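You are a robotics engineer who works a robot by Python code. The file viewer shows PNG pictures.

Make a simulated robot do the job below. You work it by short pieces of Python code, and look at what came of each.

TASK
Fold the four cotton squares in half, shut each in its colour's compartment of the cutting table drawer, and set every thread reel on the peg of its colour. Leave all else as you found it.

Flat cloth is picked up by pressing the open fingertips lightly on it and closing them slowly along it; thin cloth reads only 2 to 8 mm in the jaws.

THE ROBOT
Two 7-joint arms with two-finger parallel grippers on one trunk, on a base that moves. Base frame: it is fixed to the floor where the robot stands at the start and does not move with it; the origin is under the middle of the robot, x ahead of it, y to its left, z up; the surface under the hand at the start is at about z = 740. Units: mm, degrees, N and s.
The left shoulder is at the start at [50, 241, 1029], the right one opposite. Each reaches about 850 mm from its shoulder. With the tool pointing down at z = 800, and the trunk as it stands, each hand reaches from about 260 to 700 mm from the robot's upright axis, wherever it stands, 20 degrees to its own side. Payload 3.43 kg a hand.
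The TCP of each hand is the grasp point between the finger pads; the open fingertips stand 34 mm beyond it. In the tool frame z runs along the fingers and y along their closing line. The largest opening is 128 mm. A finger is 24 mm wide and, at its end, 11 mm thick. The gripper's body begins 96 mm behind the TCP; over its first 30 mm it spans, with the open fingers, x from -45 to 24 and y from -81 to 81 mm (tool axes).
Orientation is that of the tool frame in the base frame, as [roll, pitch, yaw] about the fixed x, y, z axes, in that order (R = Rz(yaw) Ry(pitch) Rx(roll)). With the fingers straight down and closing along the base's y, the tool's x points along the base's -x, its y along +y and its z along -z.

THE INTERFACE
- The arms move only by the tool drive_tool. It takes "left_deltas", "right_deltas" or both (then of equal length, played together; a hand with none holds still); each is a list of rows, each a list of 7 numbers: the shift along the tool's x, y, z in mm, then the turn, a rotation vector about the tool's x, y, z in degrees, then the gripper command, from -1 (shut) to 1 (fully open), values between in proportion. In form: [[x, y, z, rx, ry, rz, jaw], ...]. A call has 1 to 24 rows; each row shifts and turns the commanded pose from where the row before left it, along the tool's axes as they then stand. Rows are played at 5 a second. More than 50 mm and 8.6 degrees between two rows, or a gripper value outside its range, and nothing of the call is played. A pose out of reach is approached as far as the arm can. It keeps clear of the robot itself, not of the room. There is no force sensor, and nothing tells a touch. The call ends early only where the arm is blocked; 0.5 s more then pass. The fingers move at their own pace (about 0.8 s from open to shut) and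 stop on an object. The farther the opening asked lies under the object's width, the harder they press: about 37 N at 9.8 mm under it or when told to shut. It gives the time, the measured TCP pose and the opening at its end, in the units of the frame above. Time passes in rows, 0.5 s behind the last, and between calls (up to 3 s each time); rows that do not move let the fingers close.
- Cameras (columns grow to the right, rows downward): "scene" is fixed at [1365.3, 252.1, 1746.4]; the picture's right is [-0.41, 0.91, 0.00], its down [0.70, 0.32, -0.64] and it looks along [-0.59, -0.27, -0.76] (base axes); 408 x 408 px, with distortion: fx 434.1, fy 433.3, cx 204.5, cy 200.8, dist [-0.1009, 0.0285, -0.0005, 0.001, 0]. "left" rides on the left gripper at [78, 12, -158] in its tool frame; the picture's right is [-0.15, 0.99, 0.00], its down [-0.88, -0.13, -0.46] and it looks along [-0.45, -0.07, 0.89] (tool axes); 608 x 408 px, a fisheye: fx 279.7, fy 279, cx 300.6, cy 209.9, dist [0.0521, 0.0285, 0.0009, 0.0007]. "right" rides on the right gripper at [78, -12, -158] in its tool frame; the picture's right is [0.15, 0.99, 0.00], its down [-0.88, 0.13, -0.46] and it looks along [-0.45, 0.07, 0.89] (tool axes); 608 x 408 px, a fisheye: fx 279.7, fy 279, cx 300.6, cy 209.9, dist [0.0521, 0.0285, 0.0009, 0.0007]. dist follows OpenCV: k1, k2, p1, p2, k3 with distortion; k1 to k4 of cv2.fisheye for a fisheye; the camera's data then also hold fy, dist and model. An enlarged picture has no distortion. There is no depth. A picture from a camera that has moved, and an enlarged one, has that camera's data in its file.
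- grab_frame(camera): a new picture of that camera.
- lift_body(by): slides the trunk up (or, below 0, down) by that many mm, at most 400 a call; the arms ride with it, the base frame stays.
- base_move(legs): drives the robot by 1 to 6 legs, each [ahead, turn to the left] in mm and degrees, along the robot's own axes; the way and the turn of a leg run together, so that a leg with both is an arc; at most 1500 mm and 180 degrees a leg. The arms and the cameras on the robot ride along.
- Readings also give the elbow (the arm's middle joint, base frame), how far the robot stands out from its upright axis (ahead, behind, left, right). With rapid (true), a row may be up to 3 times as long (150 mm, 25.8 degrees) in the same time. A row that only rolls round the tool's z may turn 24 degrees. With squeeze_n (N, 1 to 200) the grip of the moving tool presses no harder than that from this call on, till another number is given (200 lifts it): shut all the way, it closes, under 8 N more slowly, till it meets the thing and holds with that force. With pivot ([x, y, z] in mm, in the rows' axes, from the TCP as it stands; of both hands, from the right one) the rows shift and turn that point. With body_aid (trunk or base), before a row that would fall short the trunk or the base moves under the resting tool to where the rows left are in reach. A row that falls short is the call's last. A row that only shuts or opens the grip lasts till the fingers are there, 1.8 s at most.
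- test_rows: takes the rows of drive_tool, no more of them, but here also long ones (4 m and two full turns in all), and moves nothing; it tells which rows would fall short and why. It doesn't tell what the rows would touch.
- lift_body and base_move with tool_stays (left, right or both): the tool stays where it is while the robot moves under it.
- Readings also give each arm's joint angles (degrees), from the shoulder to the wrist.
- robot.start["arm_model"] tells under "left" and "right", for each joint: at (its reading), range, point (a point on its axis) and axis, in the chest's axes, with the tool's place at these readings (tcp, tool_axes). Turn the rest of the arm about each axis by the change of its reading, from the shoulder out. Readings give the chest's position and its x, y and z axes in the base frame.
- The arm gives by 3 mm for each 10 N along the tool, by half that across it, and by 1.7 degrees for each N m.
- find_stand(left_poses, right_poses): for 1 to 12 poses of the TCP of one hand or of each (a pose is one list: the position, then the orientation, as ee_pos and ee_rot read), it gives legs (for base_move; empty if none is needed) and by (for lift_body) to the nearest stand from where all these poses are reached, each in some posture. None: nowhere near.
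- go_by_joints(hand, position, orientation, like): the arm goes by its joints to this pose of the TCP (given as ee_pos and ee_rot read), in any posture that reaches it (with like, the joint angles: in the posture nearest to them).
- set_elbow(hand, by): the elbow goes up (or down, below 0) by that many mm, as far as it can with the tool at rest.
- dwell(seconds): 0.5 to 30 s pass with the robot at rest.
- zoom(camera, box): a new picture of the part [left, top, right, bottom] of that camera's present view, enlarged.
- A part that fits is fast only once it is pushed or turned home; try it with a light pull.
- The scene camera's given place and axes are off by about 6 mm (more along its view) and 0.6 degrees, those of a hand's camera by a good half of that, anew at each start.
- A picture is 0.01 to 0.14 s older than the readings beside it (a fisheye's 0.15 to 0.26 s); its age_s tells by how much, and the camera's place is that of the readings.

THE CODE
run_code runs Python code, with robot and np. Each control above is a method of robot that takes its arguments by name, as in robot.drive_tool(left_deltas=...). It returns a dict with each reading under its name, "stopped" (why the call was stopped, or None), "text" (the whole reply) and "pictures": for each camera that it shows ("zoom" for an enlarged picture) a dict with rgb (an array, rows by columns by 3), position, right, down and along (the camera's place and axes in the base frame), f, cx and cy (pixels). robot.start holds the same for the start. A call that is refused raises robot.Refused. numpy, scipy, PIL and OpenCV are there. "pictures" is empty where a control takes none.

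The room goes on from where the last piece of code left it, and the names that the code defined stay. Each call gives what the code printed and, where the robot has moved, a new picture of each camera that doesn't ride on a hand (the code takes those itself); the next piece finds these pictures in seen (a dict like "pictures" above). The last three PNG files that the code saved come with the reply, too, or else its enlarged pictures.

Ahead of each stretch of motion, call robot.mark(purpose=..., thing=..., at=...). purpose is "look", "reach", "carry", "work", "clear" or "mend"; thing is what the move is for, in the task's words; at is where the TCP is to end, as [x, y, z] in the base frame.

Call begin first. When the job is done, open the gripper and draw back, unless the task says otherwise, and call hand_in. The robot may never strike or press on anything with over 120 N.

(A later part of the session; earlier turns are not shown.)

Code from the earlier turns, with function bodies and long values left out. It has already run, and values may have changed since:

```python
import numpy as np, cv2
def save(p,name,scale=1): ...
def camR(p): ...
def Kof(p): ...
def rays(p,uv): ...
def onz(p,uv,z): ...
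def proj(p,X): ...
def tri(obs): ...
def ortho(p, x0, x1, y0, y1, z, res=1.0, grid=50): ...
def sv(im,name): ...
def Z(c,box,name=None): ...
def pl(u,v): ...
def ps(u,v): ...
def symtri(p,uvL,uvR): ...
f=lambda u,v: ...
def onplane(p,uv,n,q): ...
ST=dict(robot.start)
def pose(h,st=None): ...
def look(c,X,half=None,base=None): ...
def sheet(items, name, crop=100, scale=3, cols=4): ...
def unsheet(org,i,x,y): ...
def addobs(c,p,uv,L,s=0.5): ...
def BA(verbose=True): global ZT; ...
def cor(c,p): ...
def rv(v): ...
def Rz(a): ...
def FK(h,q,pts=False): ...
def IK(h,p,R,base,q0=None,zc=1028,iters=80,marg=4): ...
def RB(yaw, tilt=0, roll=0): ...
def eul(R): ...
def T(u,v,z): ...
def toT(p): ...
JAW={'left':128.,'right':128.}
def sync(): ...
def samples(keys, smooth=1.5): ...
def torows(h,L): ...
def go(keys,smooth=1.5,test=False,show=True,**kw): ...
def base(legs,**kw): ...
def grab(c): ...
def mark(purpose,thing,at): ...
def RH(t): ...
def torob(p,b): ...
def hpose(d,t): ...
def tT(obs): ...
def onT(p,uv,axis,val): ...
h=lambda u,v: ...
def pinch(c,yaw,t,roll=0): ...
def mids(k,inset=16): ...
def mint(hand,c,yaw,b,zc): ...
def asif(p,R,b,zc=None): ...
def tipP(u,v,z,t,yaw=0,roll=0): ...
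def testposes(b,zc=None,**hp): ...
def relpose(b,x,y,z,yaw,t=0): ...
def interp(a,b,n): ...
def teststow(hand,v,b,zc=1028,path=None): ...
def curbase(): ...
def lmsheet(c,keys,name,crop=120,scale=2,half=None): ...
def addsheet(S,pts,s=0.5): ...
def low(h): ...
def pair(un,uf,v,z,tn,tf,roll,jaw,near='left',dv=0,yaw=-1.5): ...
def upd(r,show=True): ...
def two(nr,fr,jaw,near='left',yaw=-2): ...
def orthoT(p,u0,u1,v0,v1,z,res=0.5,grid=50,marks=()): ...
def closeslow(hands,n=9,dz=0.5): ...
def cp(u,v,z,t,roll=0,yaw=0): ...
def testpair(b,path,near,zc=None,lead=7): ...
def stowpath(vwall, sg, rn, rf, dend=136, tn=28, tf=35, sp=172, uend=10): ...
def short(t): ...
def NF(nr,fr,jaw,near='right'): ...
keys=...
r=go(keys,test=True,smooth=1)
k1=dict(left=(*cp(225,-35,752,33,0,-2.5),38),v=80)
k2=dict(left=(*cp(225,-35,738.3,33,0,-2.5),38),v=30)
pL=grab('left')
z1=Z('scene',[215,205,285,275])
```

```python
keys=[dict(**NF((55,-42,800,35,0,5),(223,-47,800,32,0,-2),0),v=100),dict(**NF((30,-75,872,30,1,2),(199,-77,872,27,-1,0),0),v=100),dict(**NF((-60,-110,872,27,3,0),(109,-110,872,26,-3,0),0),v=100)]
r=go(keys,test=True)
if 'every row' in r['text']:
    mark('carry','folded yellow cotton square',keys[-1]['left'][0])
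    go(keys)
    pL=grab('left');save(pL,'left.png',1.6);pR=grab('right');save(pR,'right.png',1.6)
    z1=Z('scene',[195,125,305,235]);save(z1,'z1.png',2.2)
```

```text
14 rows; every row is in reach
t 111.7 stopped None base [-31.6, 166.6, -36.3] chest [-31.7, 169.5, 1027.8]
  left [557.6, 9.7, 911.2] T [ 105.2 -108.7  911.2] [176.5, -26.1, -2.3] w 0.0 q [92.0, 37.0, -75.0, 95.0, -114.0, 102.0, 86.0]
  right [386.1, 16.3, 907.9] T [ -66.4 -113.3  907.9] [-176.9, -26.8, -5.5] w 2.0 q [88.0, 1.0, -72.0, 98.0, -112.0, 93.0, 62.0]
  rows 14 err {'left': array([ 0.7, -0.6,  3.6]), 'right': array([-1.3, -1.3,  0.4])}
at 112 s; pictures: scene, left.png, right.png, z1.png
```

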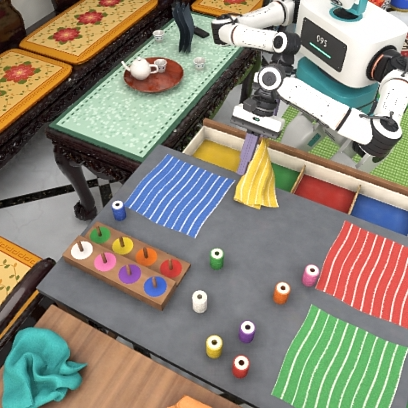

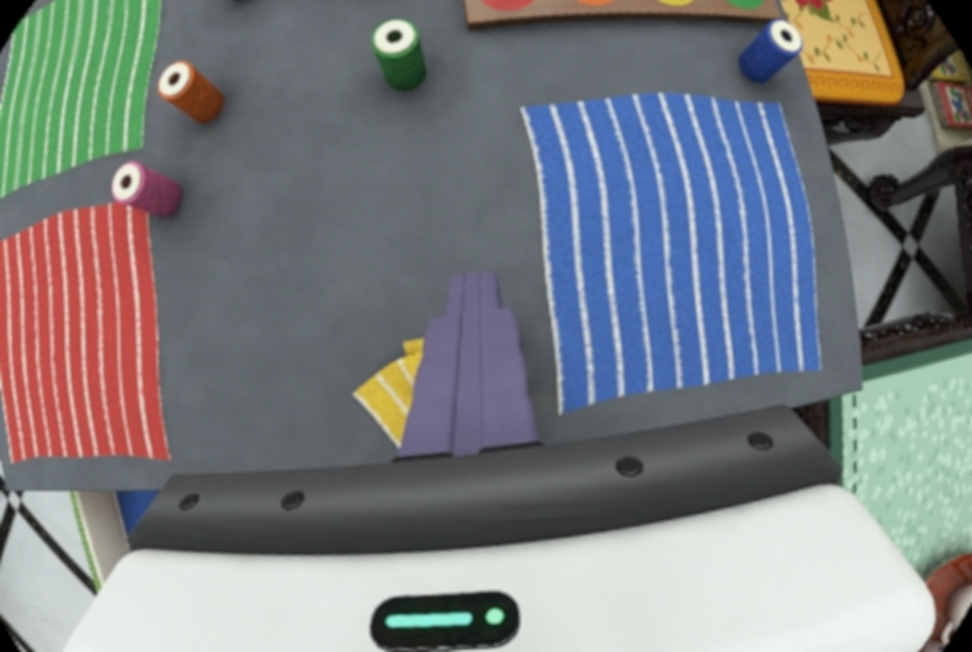

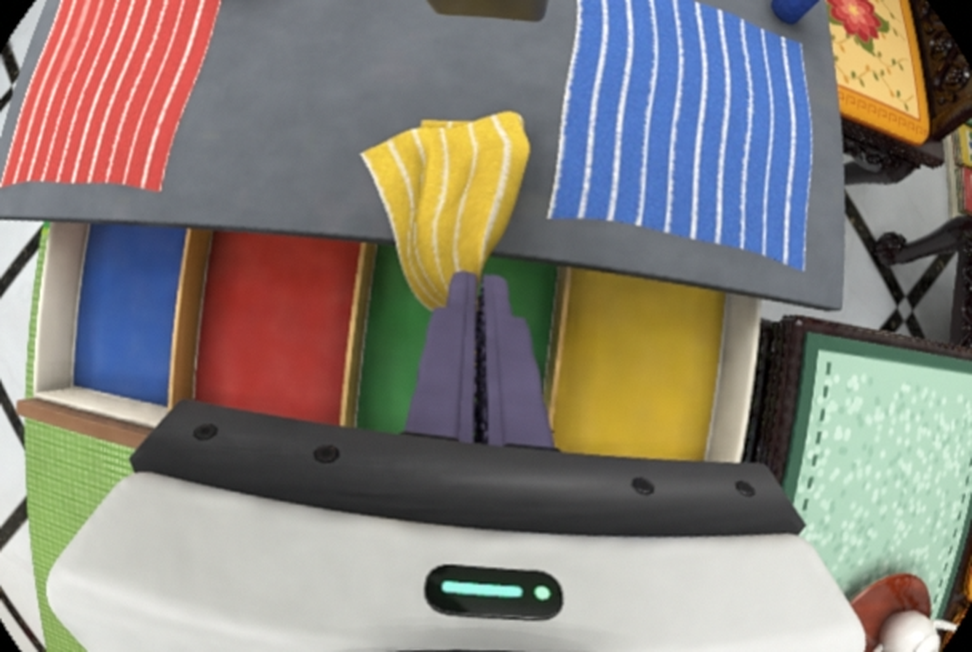

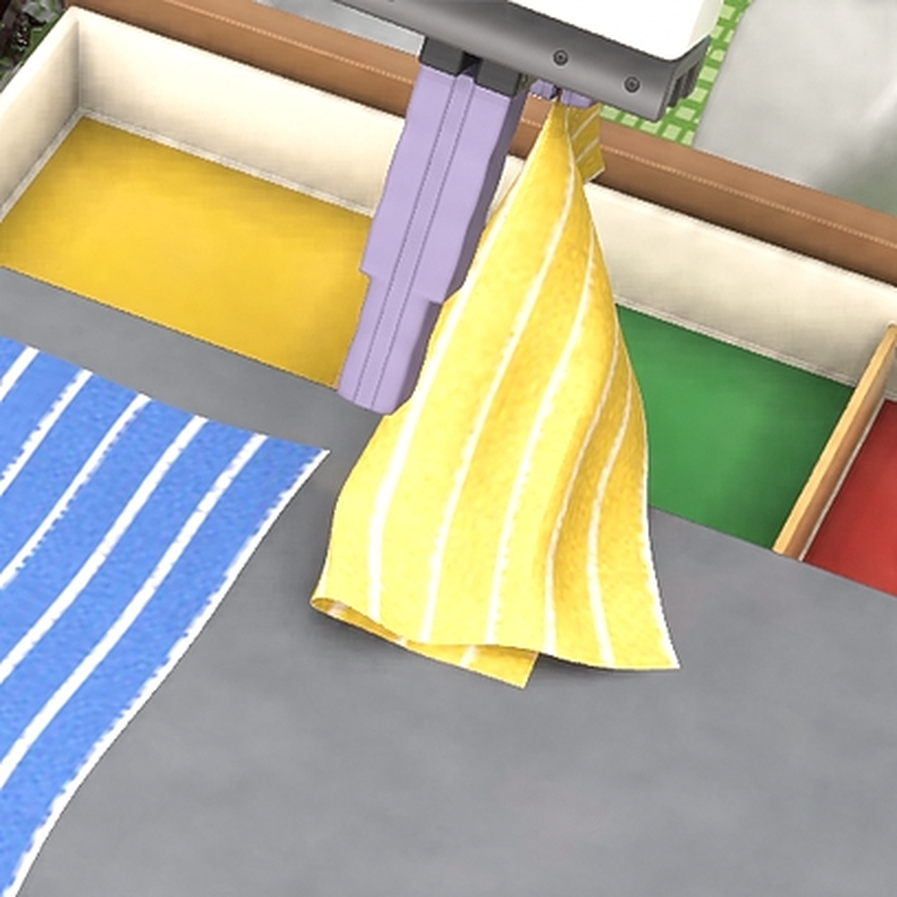

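```python
sv(np.hstack([orthoT(p,-120,200,-220,20,742) for p in (pL,pR,cor('scene',z1))]),'o1.png')
za=Z('right',[210,50,350,200],'za.png')
```

```text
at 112 s; pictures: o1.png, za.png
```

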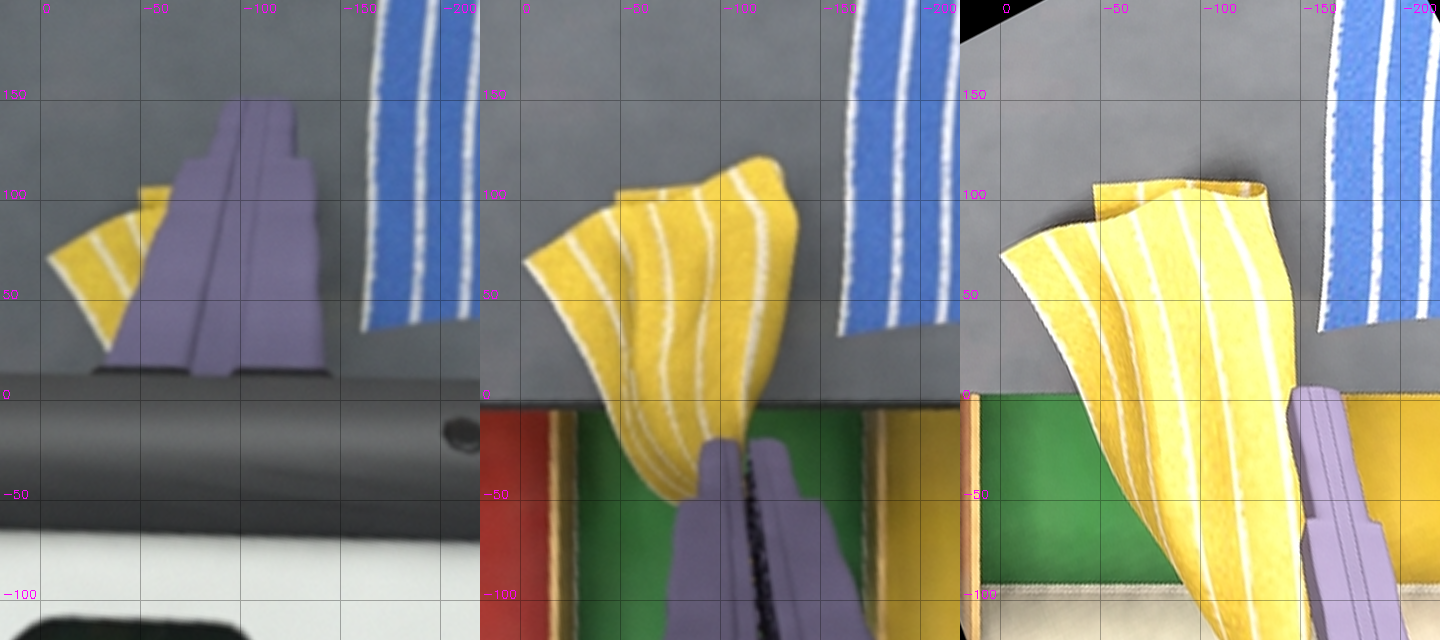

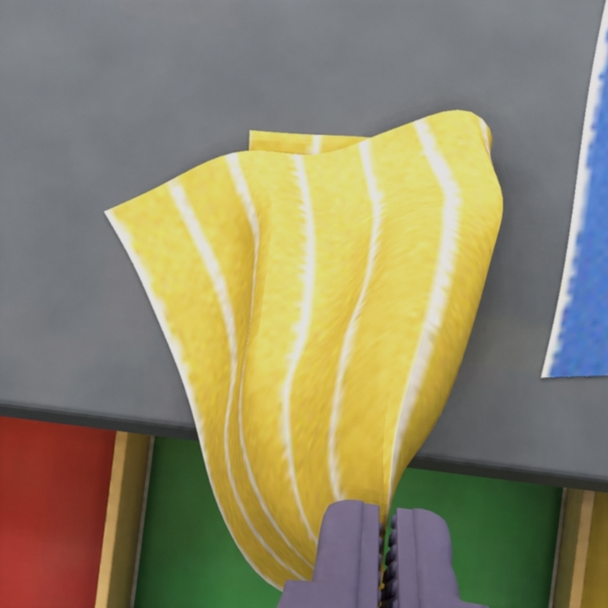

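```python
keys=[dict(right=(*cp(-86,-106,820,28,6,0),0),left=(*cp(85,-106,845,25,0,0),30),v=90),dict(right=(*cp(-104,-103,756,28,10,0),0),left=(*cp(66,-104,790,24,0,0),48),v=90)]
r=go(keys+[dict(left=(*cp(58,-104,738,24,0,0),48))],test=True)
if 'every row' in r['text']:
    mark('mend','folded yellow cotton square',keys[-1]['left'][0])
    go(keys)
    pL=grab('left');save(pL,'left.png',1.6);pR=grab('right')
    z1=Z('scene',[205,145,295,235]);save(z1,'z1.png',2.2)
    sv(np.hstack([orthoT(p,-120,200,-220,20,743) for p in (pL,pR,cor('scene',z1))]),'o1.png')
```

```text
10 rows; every row is in reach
t 114.9 stopped None base [-31.6, 166.6, -36.3] chest [-31.7, 169.5, 1027.8]
  left [517.4, 16.8, 826.1] T [  64.6 -104.2  826.1] [-179.7, -24.0, -3.8] w 51.1 q [84.0, 37.0, -80.0, 102.0, -118.0, 100.0, 94.0]
  right [342.3, 22.9, 790.6] T [-110.5 -109.5  790.6] [-168.7, -27.6, -9.3] w 2.0 q [73.0, 11.0, -81.0, 113.0, -125.0, 82.0, 69.0]
  rows 9 err {'left': array([ 1.9, -0.3,  0.4]), 'right': array([-0.7, -0.3, -0.3])}
at 115 s; pictures: scene, left.png, z1.png, o1.png
```

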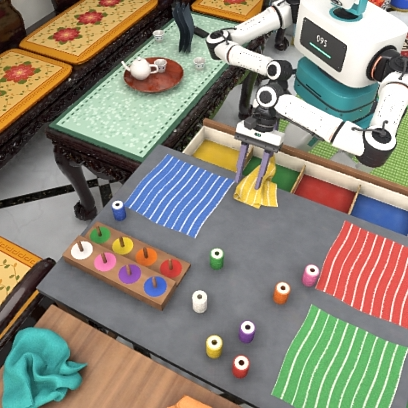

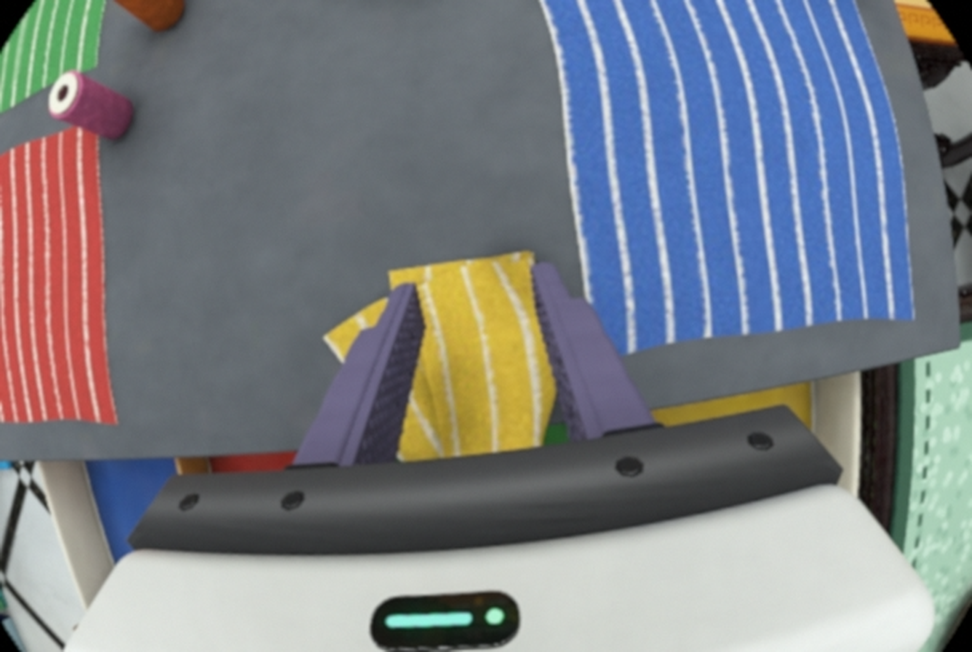

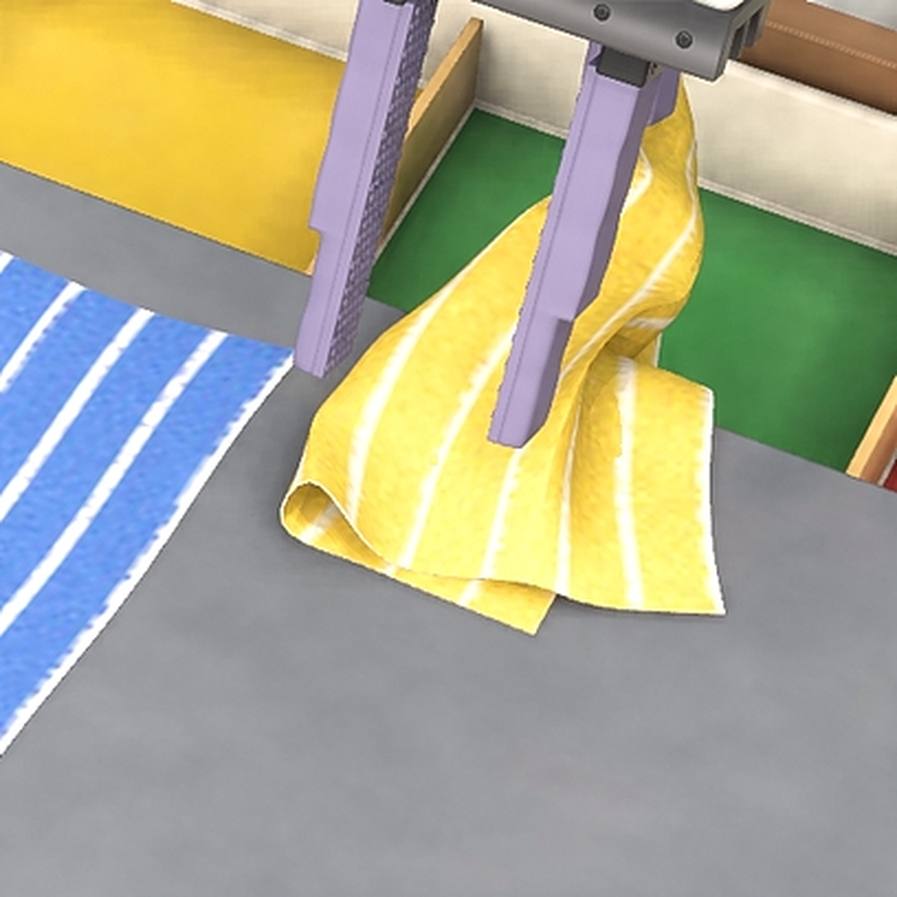

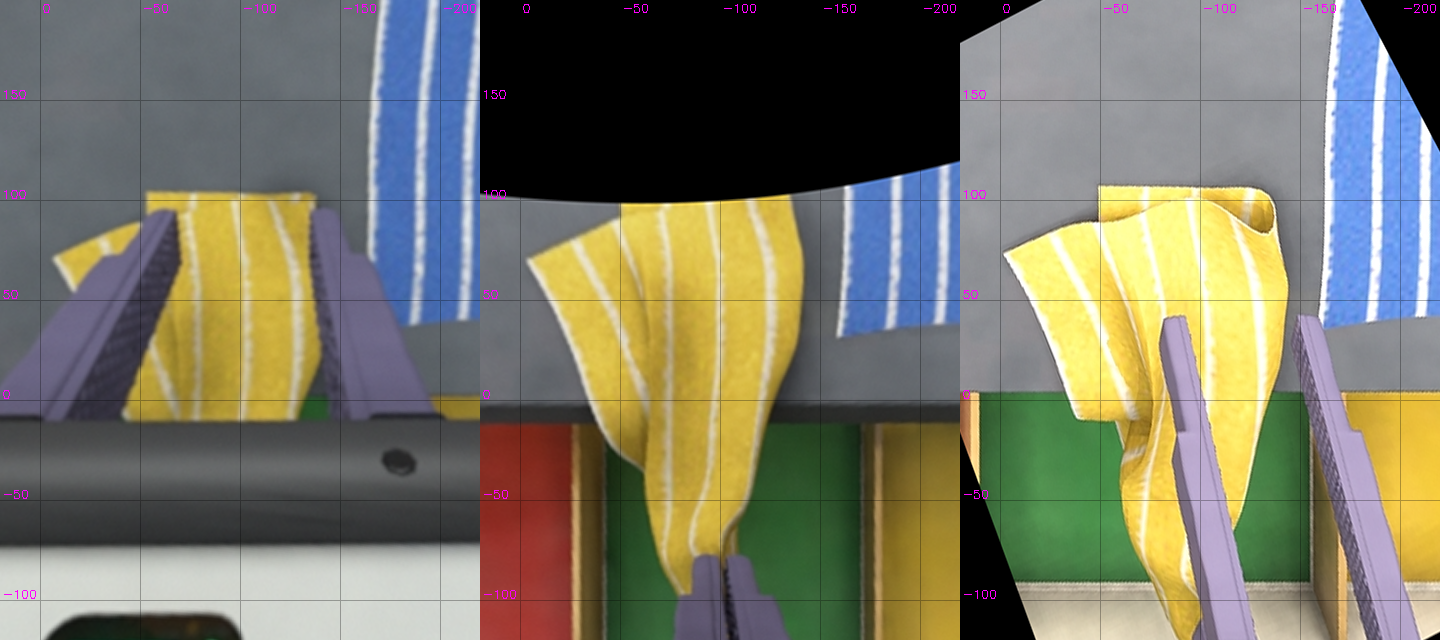

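```python
k1=dict(left=(*cp(57,-120,765,24,0,-2),52),v=80);k2=dict(left=(*cp(57,-120,738.3,24,0,-2),52),v=40)
k3=dict(left=(*cp(57,-143,738.5,24,0,-2),3),t=1.8);k4=dict(left=(*cp(57,-143,738.5,24,0,-2),0),t=0.4)
r=go([k1,k2,k3],test=True,smooth=1)
if 'every row' in r['text']:
    mark('mend','folded yellow cotton square',k3['left'][0])
    go([k1,k2],smooth=1);print(low('left'))
    z1=Z('scene',[215,170,275,230]);save(z1,'z0.png',2)
    go([k3],smooth=0.3);r=robot.drive_tool(left_deltas=[[0,0,0,0,0,0,-1]]);upd(r);JAW['left']=0
    pL=grab('left');save(Z('left',[230,130,370,290]),'left.png',1.3)
    z1=Z('scene',[215,170,275,230]);save(z1,'z1.png',2)
```

```text
16 rows; every row is in reach
t 116.5 stopped None base [-31.6, 166.6, -36.3] chest [-32.2, 169.7, 1027.9]
  left [508.6, 2.9, 776.9] T [  56.8 -118.7  776.9] [179.8, -24.2, -5.8] w 51.9 q [79.0, 35.0, -82.0, 102.0, -123.0, 96.0, 95.0]
  right [342.0, 23.0, 791.1] T [-110.8 -109.5  791.1] [-168.7, -27.6, -9.3] w 2.0 q [73.0, 11.0, -81.0, 113.0, -125.0, 82.0, 69.0]
  rows 7 err {'left': array([3.2, 1. , 2.9])}
741.1739900971927
t 118.9 stopped None base [-31.6, 166.7, -36.3] chest [-32.2, 169.9, 1027.8]
  left [507.2, -19.1, 777.0] T [  56.8 -140.7  777. ] [-179.2, -24.2, -5.8] w 12.8 q [80.0, 30.0, -82.0, 97.0, -123.0, 96.0, 94.0]
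  right [342.1, 23.2, 791.0] T [-110.7 -109.3  791. ] [-168.7, -27.6, -9.3] w 2.0 q [73.0, 11.0, -81.0, 113.0, -125.0, 82.0, 69.0]
  rows 10 err {'left': array([3.3, 2. , 2.8])}
t 119.3 stopped None base [-31.6, 166.6, -36.3] chest [-32.1, 169.9, 1027.8]
  left [507.2, -19.3, 777.1] T [  56.8 -140.9  777.1] [-179.3, -24.2, -5.9] w 12.7 q [80.0, 30.0, -82.0, 97.0, -123.0, 96.0, 94.0]
  right [342.1, 23.2, 791.0] T [-110.7 -109.3  791. ] [-168.7, -27.6, -9.3] w 2.0 q [73.0, 11.0, -81.0, 113.0, -125.0, 82.0, 69.0]
at 119 s; pictures: scene, z0.png, left.png, z1.png
```

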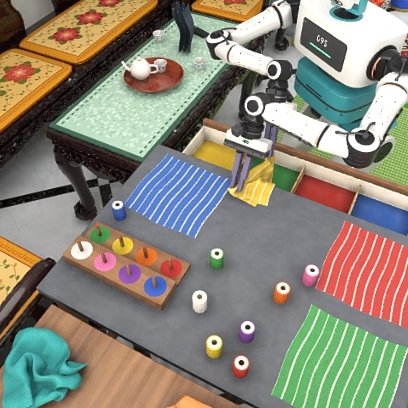

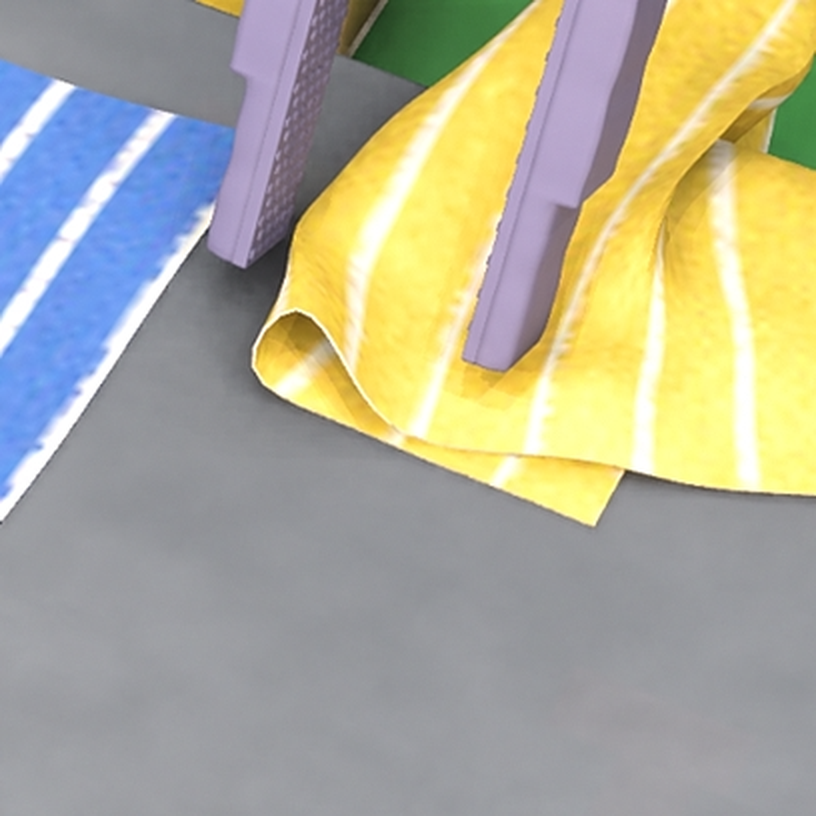

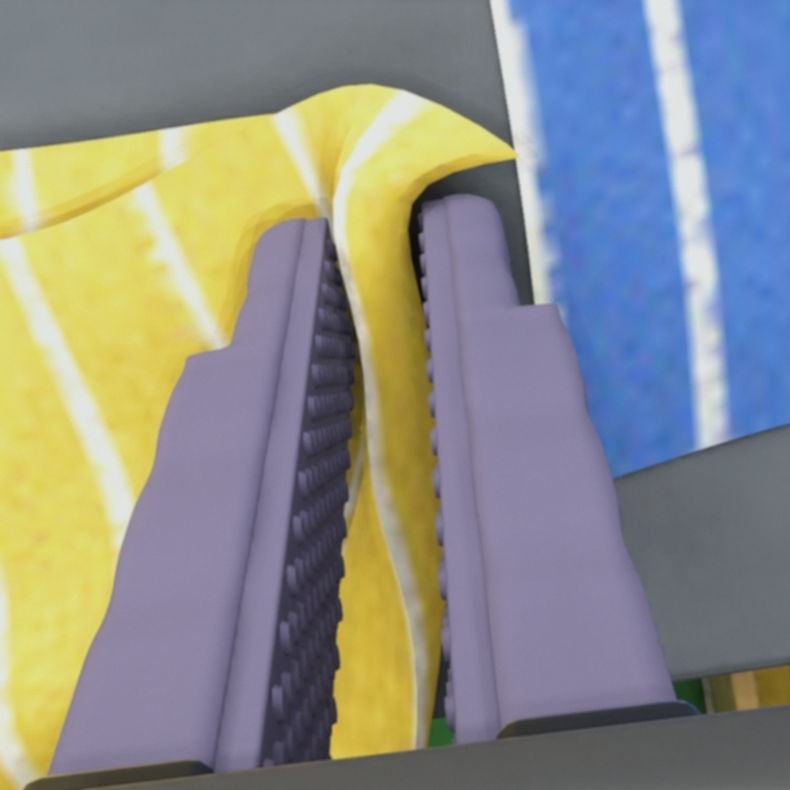

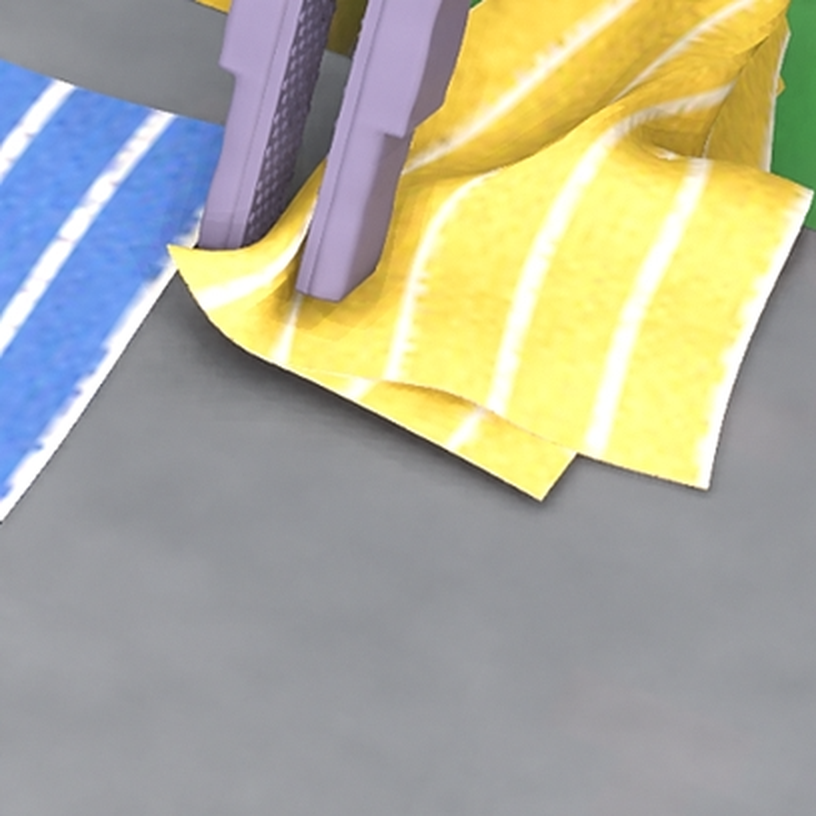

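```python
mark('mend','folded yellow cotton square',cp(55,-141,756,24,0,-2)[0])
go([dict(left=(*cp(54,-141,756,24,0,-2),0),v=30),dict(left=(None,None,0),t=0.3)],smooth=1)
pL=grab('left');print(ST['left_gripper_width']);save(Z('left',[230,130,370,290]),'left.png',1.3)
z1=Z('scene',[215,165,285,235]);save(z1,'z1.png',2)
```

```text
t 120.7 stopped None base [-31.6, 166.6, -36.3] chest [-31.7, 169.5, 1027.8]
  left [503.1, -19.3, 791.9] T [  52.7 -141.2  791.9] [-179.8, -24.0, -6.0] w 11.6 q [81.0, 31.0, -81.0, 98.0, -121.0, 98.0, 94.0]
  right [342.4, 22.9, 790.9] T [-110.4 -109.5  790.9] [-168.7, -27.6, -9.3] w 2.0 q [73.0, 11.0, -81.0, 113.0, -125.0, 82.0, 69.0]
  rows 6 err {'left': array([ 2. , -0.4,  0.2])}
11.6
at 121 s; pictures: scene, left.png, z1.png
```

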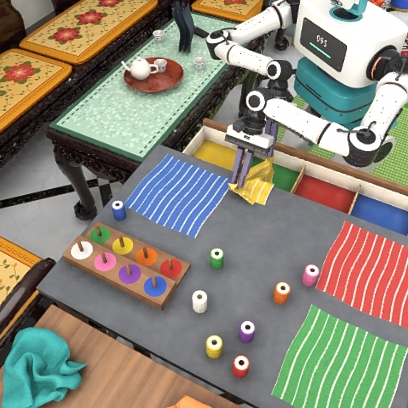

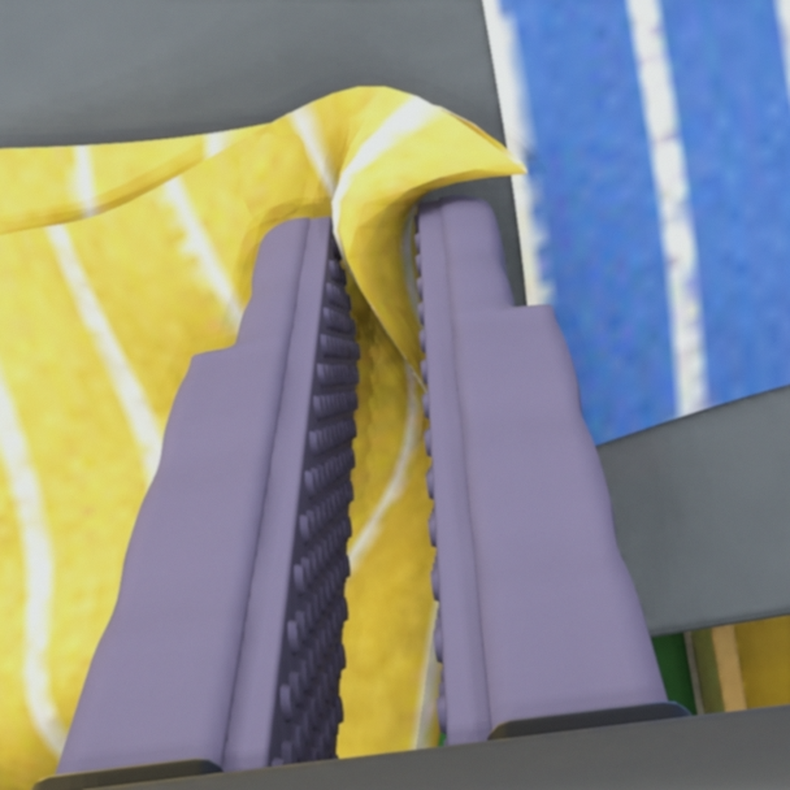

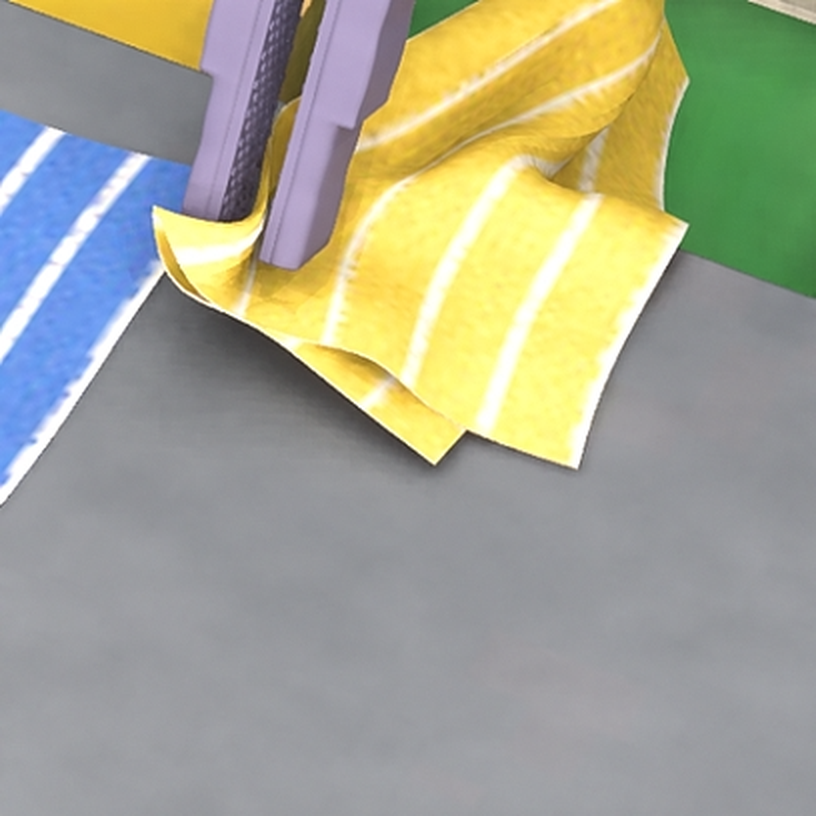

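```python
keys=[dict(**NF((-104,-112,800,28,9,0),(55,-136,800,24,-2,-2),0),v=90),dict(**NF((-118,-125,866,26,7,0),(47,-127,866,24,-4,0),0),v=90)]
r=go(keys,test=True)
if 'every row' in r['text']:
    mark('carry','folded yellow cotton square',keys[-1]['left'][0])
    go(keys)
    pL=grab('left');save(pL,'left.png',1.6);pR=grab('right');save(pR,'right.png',1.6)
    z1=Z('scene',[205,125,295,215]);save(z1,'z1.png',2.2)
```

```text
8 rows; every row is in reach
t 122.8 stopped None base [-31.6, 166.6, -36.3] chest [-32.4, 170.0, 1026.2]
  left [497.8, -0.9, 902.6] T [  46.2 -123.1  902.6] [175.8, -23.9, -2.0] w 11.5 q [94.0, 34.0, -78.0, 102.0, -109.0, 103.0, 97.0]
  right [328.5, 4.1, 900.8] T [-123.  -129.2  900.8] [-172.1, -25.7, -7.4] w 2.0 q [85.0, 10.0, -69.0, 113.0, -109.0, 95.0, 67.0]
  rows 8 err {'left': array([2.6, 1.2, 0.9]), 'right': array([-0.5,  0.2, -0.5])}
at 124 s; pictures: scene, left.png, right.png, z1.png
```

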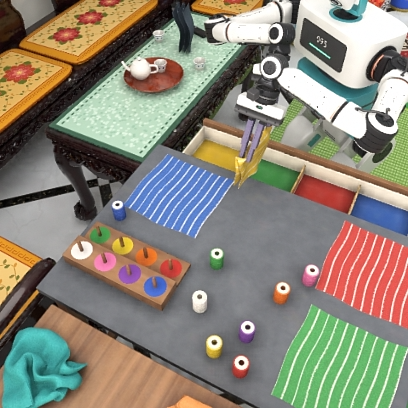

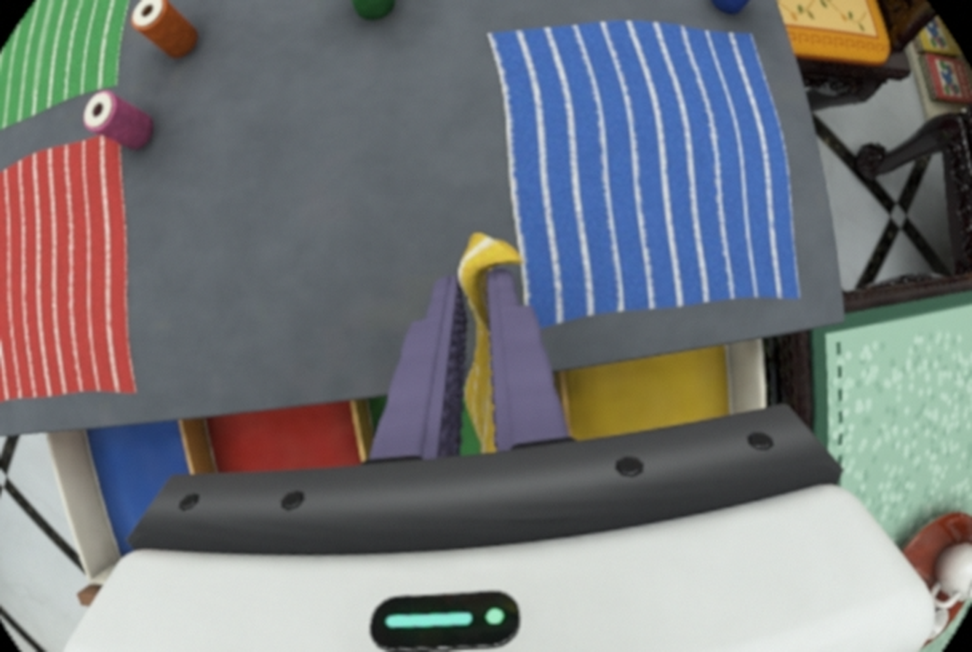

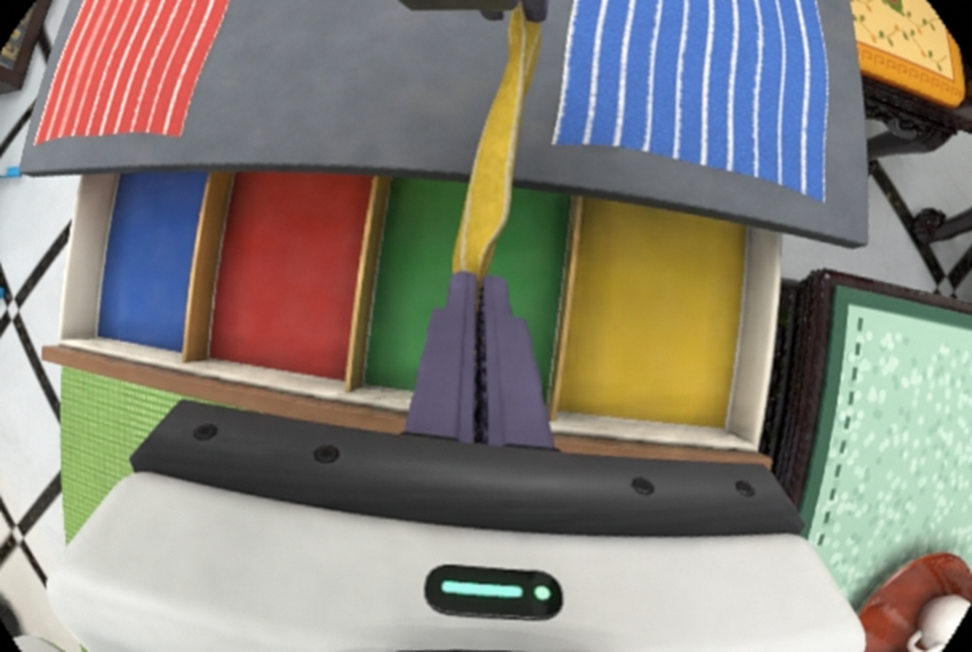

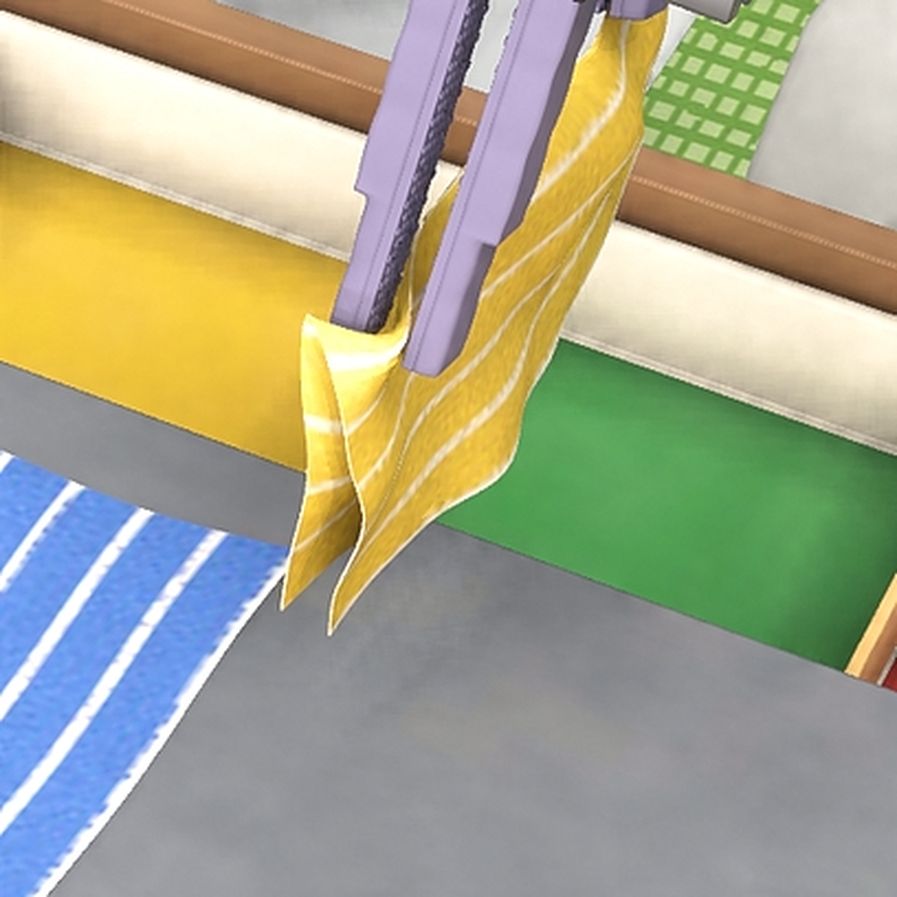

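```python
def stowkeys(vwall,sg,near,rn,rf,L=164,dend=136,tn=28,tf=35,uend=10,u0=-56):
    tab=[(u0,-66,860,862,-4,-11,.6,170),(u0,-45,812,826,-5,-11,.6,110),(u0,30,698,738,-6,-9,.7,110),(uend-34,92,686,722,-3,-1,1,70),(uend-16,112,668,698,-1,0,1,60),(uend,dend,649,651,0,0,1,60)]
    K=[]
    for uf,d,zf,zn,dtn,dtf,k,sp in tab:
        un=uf-np.sqrt(L*L-(zn-zf)**2);v=vwall+sg*d
        K.append(dict(**NF((un,v,zn,tn+dtn,rn*k,0),(uf,v,zf,tf+dtf,rf*k,0),0,near),v=sp))
    return K
K=stowkeys(-198,-1,'right',8,-9)
r=go(K,test=True)
if 'every row' in r['text']:
    mark('carry','folded yellow cotton square',K[-1]['left'][0])
    go(K[:3])
    pL=grab('left');save(pL,'left.png',1.6);pR=grab('right');save(pR,'right.png',1.6)
    z1=Z('scene',[190,105,290,205]);save(z1,'z1.png',2.2)
```

```text
26 rows; every row is in reach
t 127.0 stopped None base [-31.6, 166.6, -36.3] chest [-31.7, 170.9, 1026.2]
  left [387.7, -93.7, 732.2] T [ -57.6 -222.9  732.2] [173.4, -25.7, -0.7] w 11.5 q [86.0, 13.0, -100.0, 98.0, -121.0, 88.0, 123.0]
  right [226.5, -91.7, 773.0] T [-218.6 -231.4  773. ] [-174.5, -21.9, -5.9] w 2.0 q [71.0, 38.0, -79.0, 133.0, -118.0, 84.0, 60.0]
  rows 14 err {'left': array([ 3.1,  1. , -1.2]), 'right': array([-1.4,  0.1, -0.7])}
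at 127 s; pictures: scene, left.png, right.png, z1.png
```

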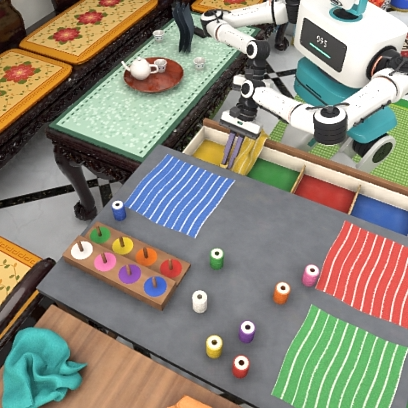

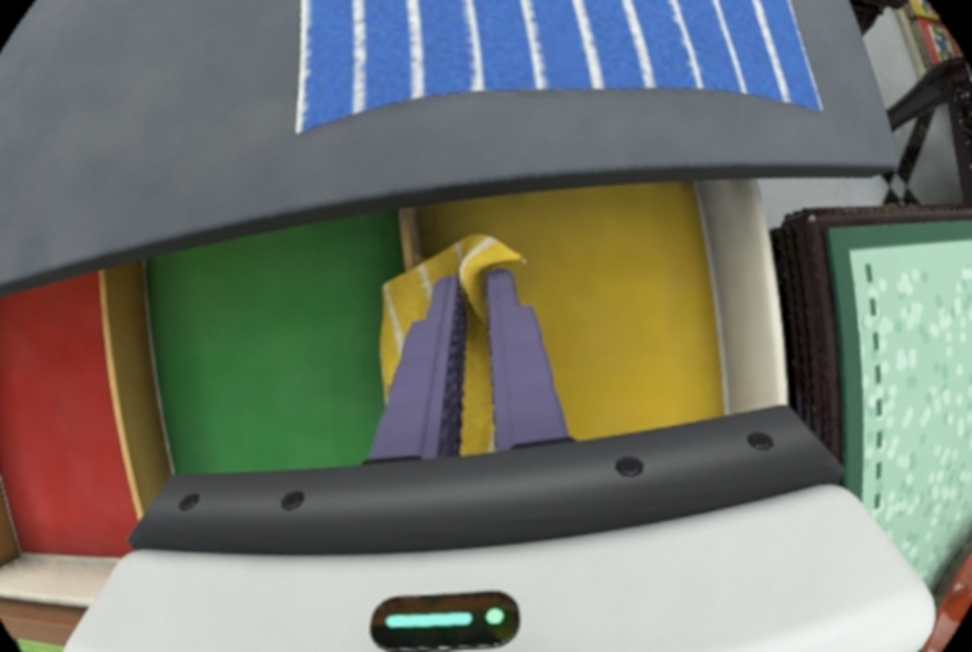

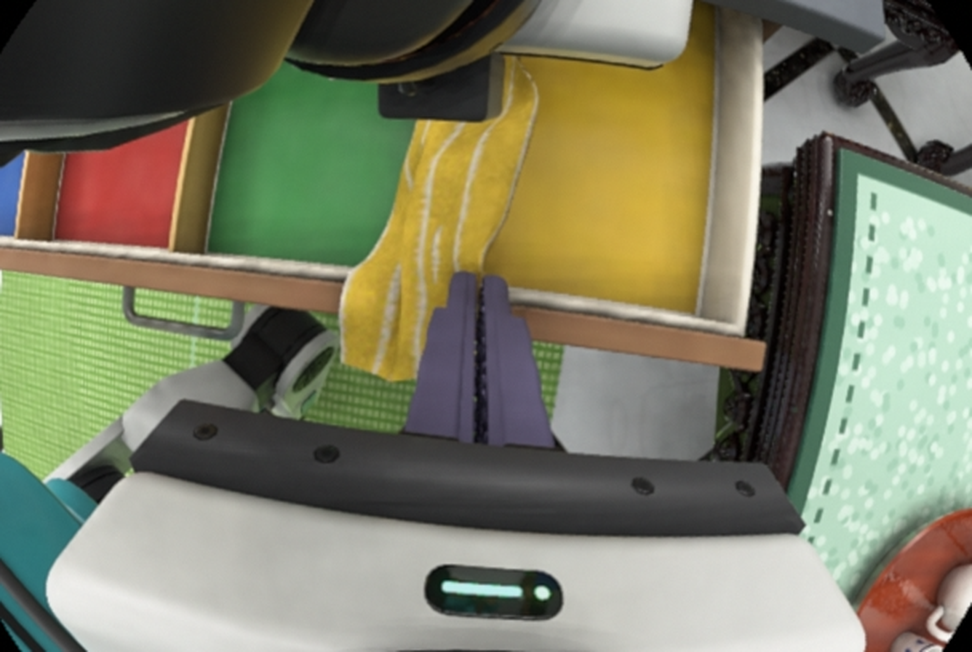

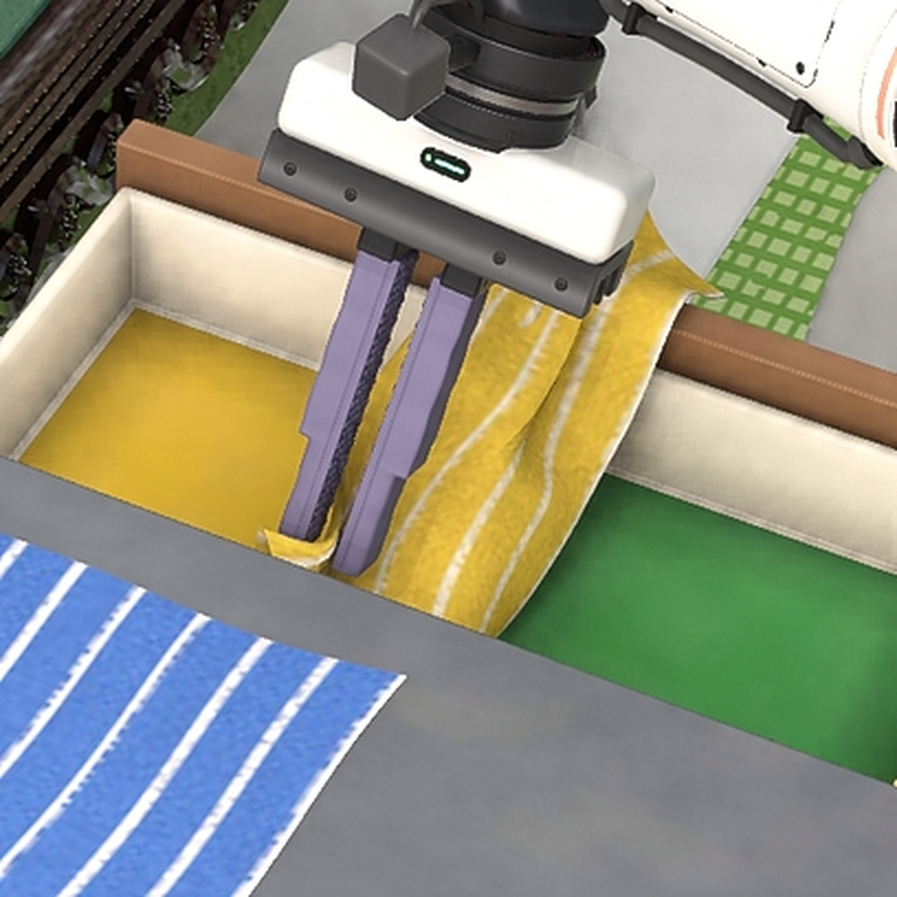

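```python
K=stowkeys(-198,-1,'right',8,-9,L=163,uend=8)
r=go(K[3:],test=True)
if 'every row' in r['text']:
    go(K[3:])
    pL=grab('left');save(pL,'left.png',1.6);pR=grab('right');save(pR,'right.png',1.6)
    z1=Z('scene',[180,105,280,205]);save(z1,'z1.png',2.2)
```

```text
15 rows; every row is in reach
t 130.4 stopped None base [-31.6, 166.6, -36.3] chest [-32.0, 170.4, 1027.3]
  left [437.1, -203.3, 685.1] T [  -1.1 -329.1  685.1] [169.0, -34.6, 2.5] w 11.5 q [80.0, -6.0, -106.0, 62.0, -130.0, 75.0, 116.0]
  right [276.6, -202.9, 686.3] T [-161.3 -339.1  686.3] [-171.0, -27.9, -8.1] w 2.0 q [60.0, 49.0, -80.0, 113.0, -122.0, 58.0, 36.0]
  rows 15 err {'left': array([ 0.9, -0.5,  2.1]), 'right': array([-0.5, -0.2,  0.2])}
at 130 s; pictures: scene, left.png, right.png, z1.png
```

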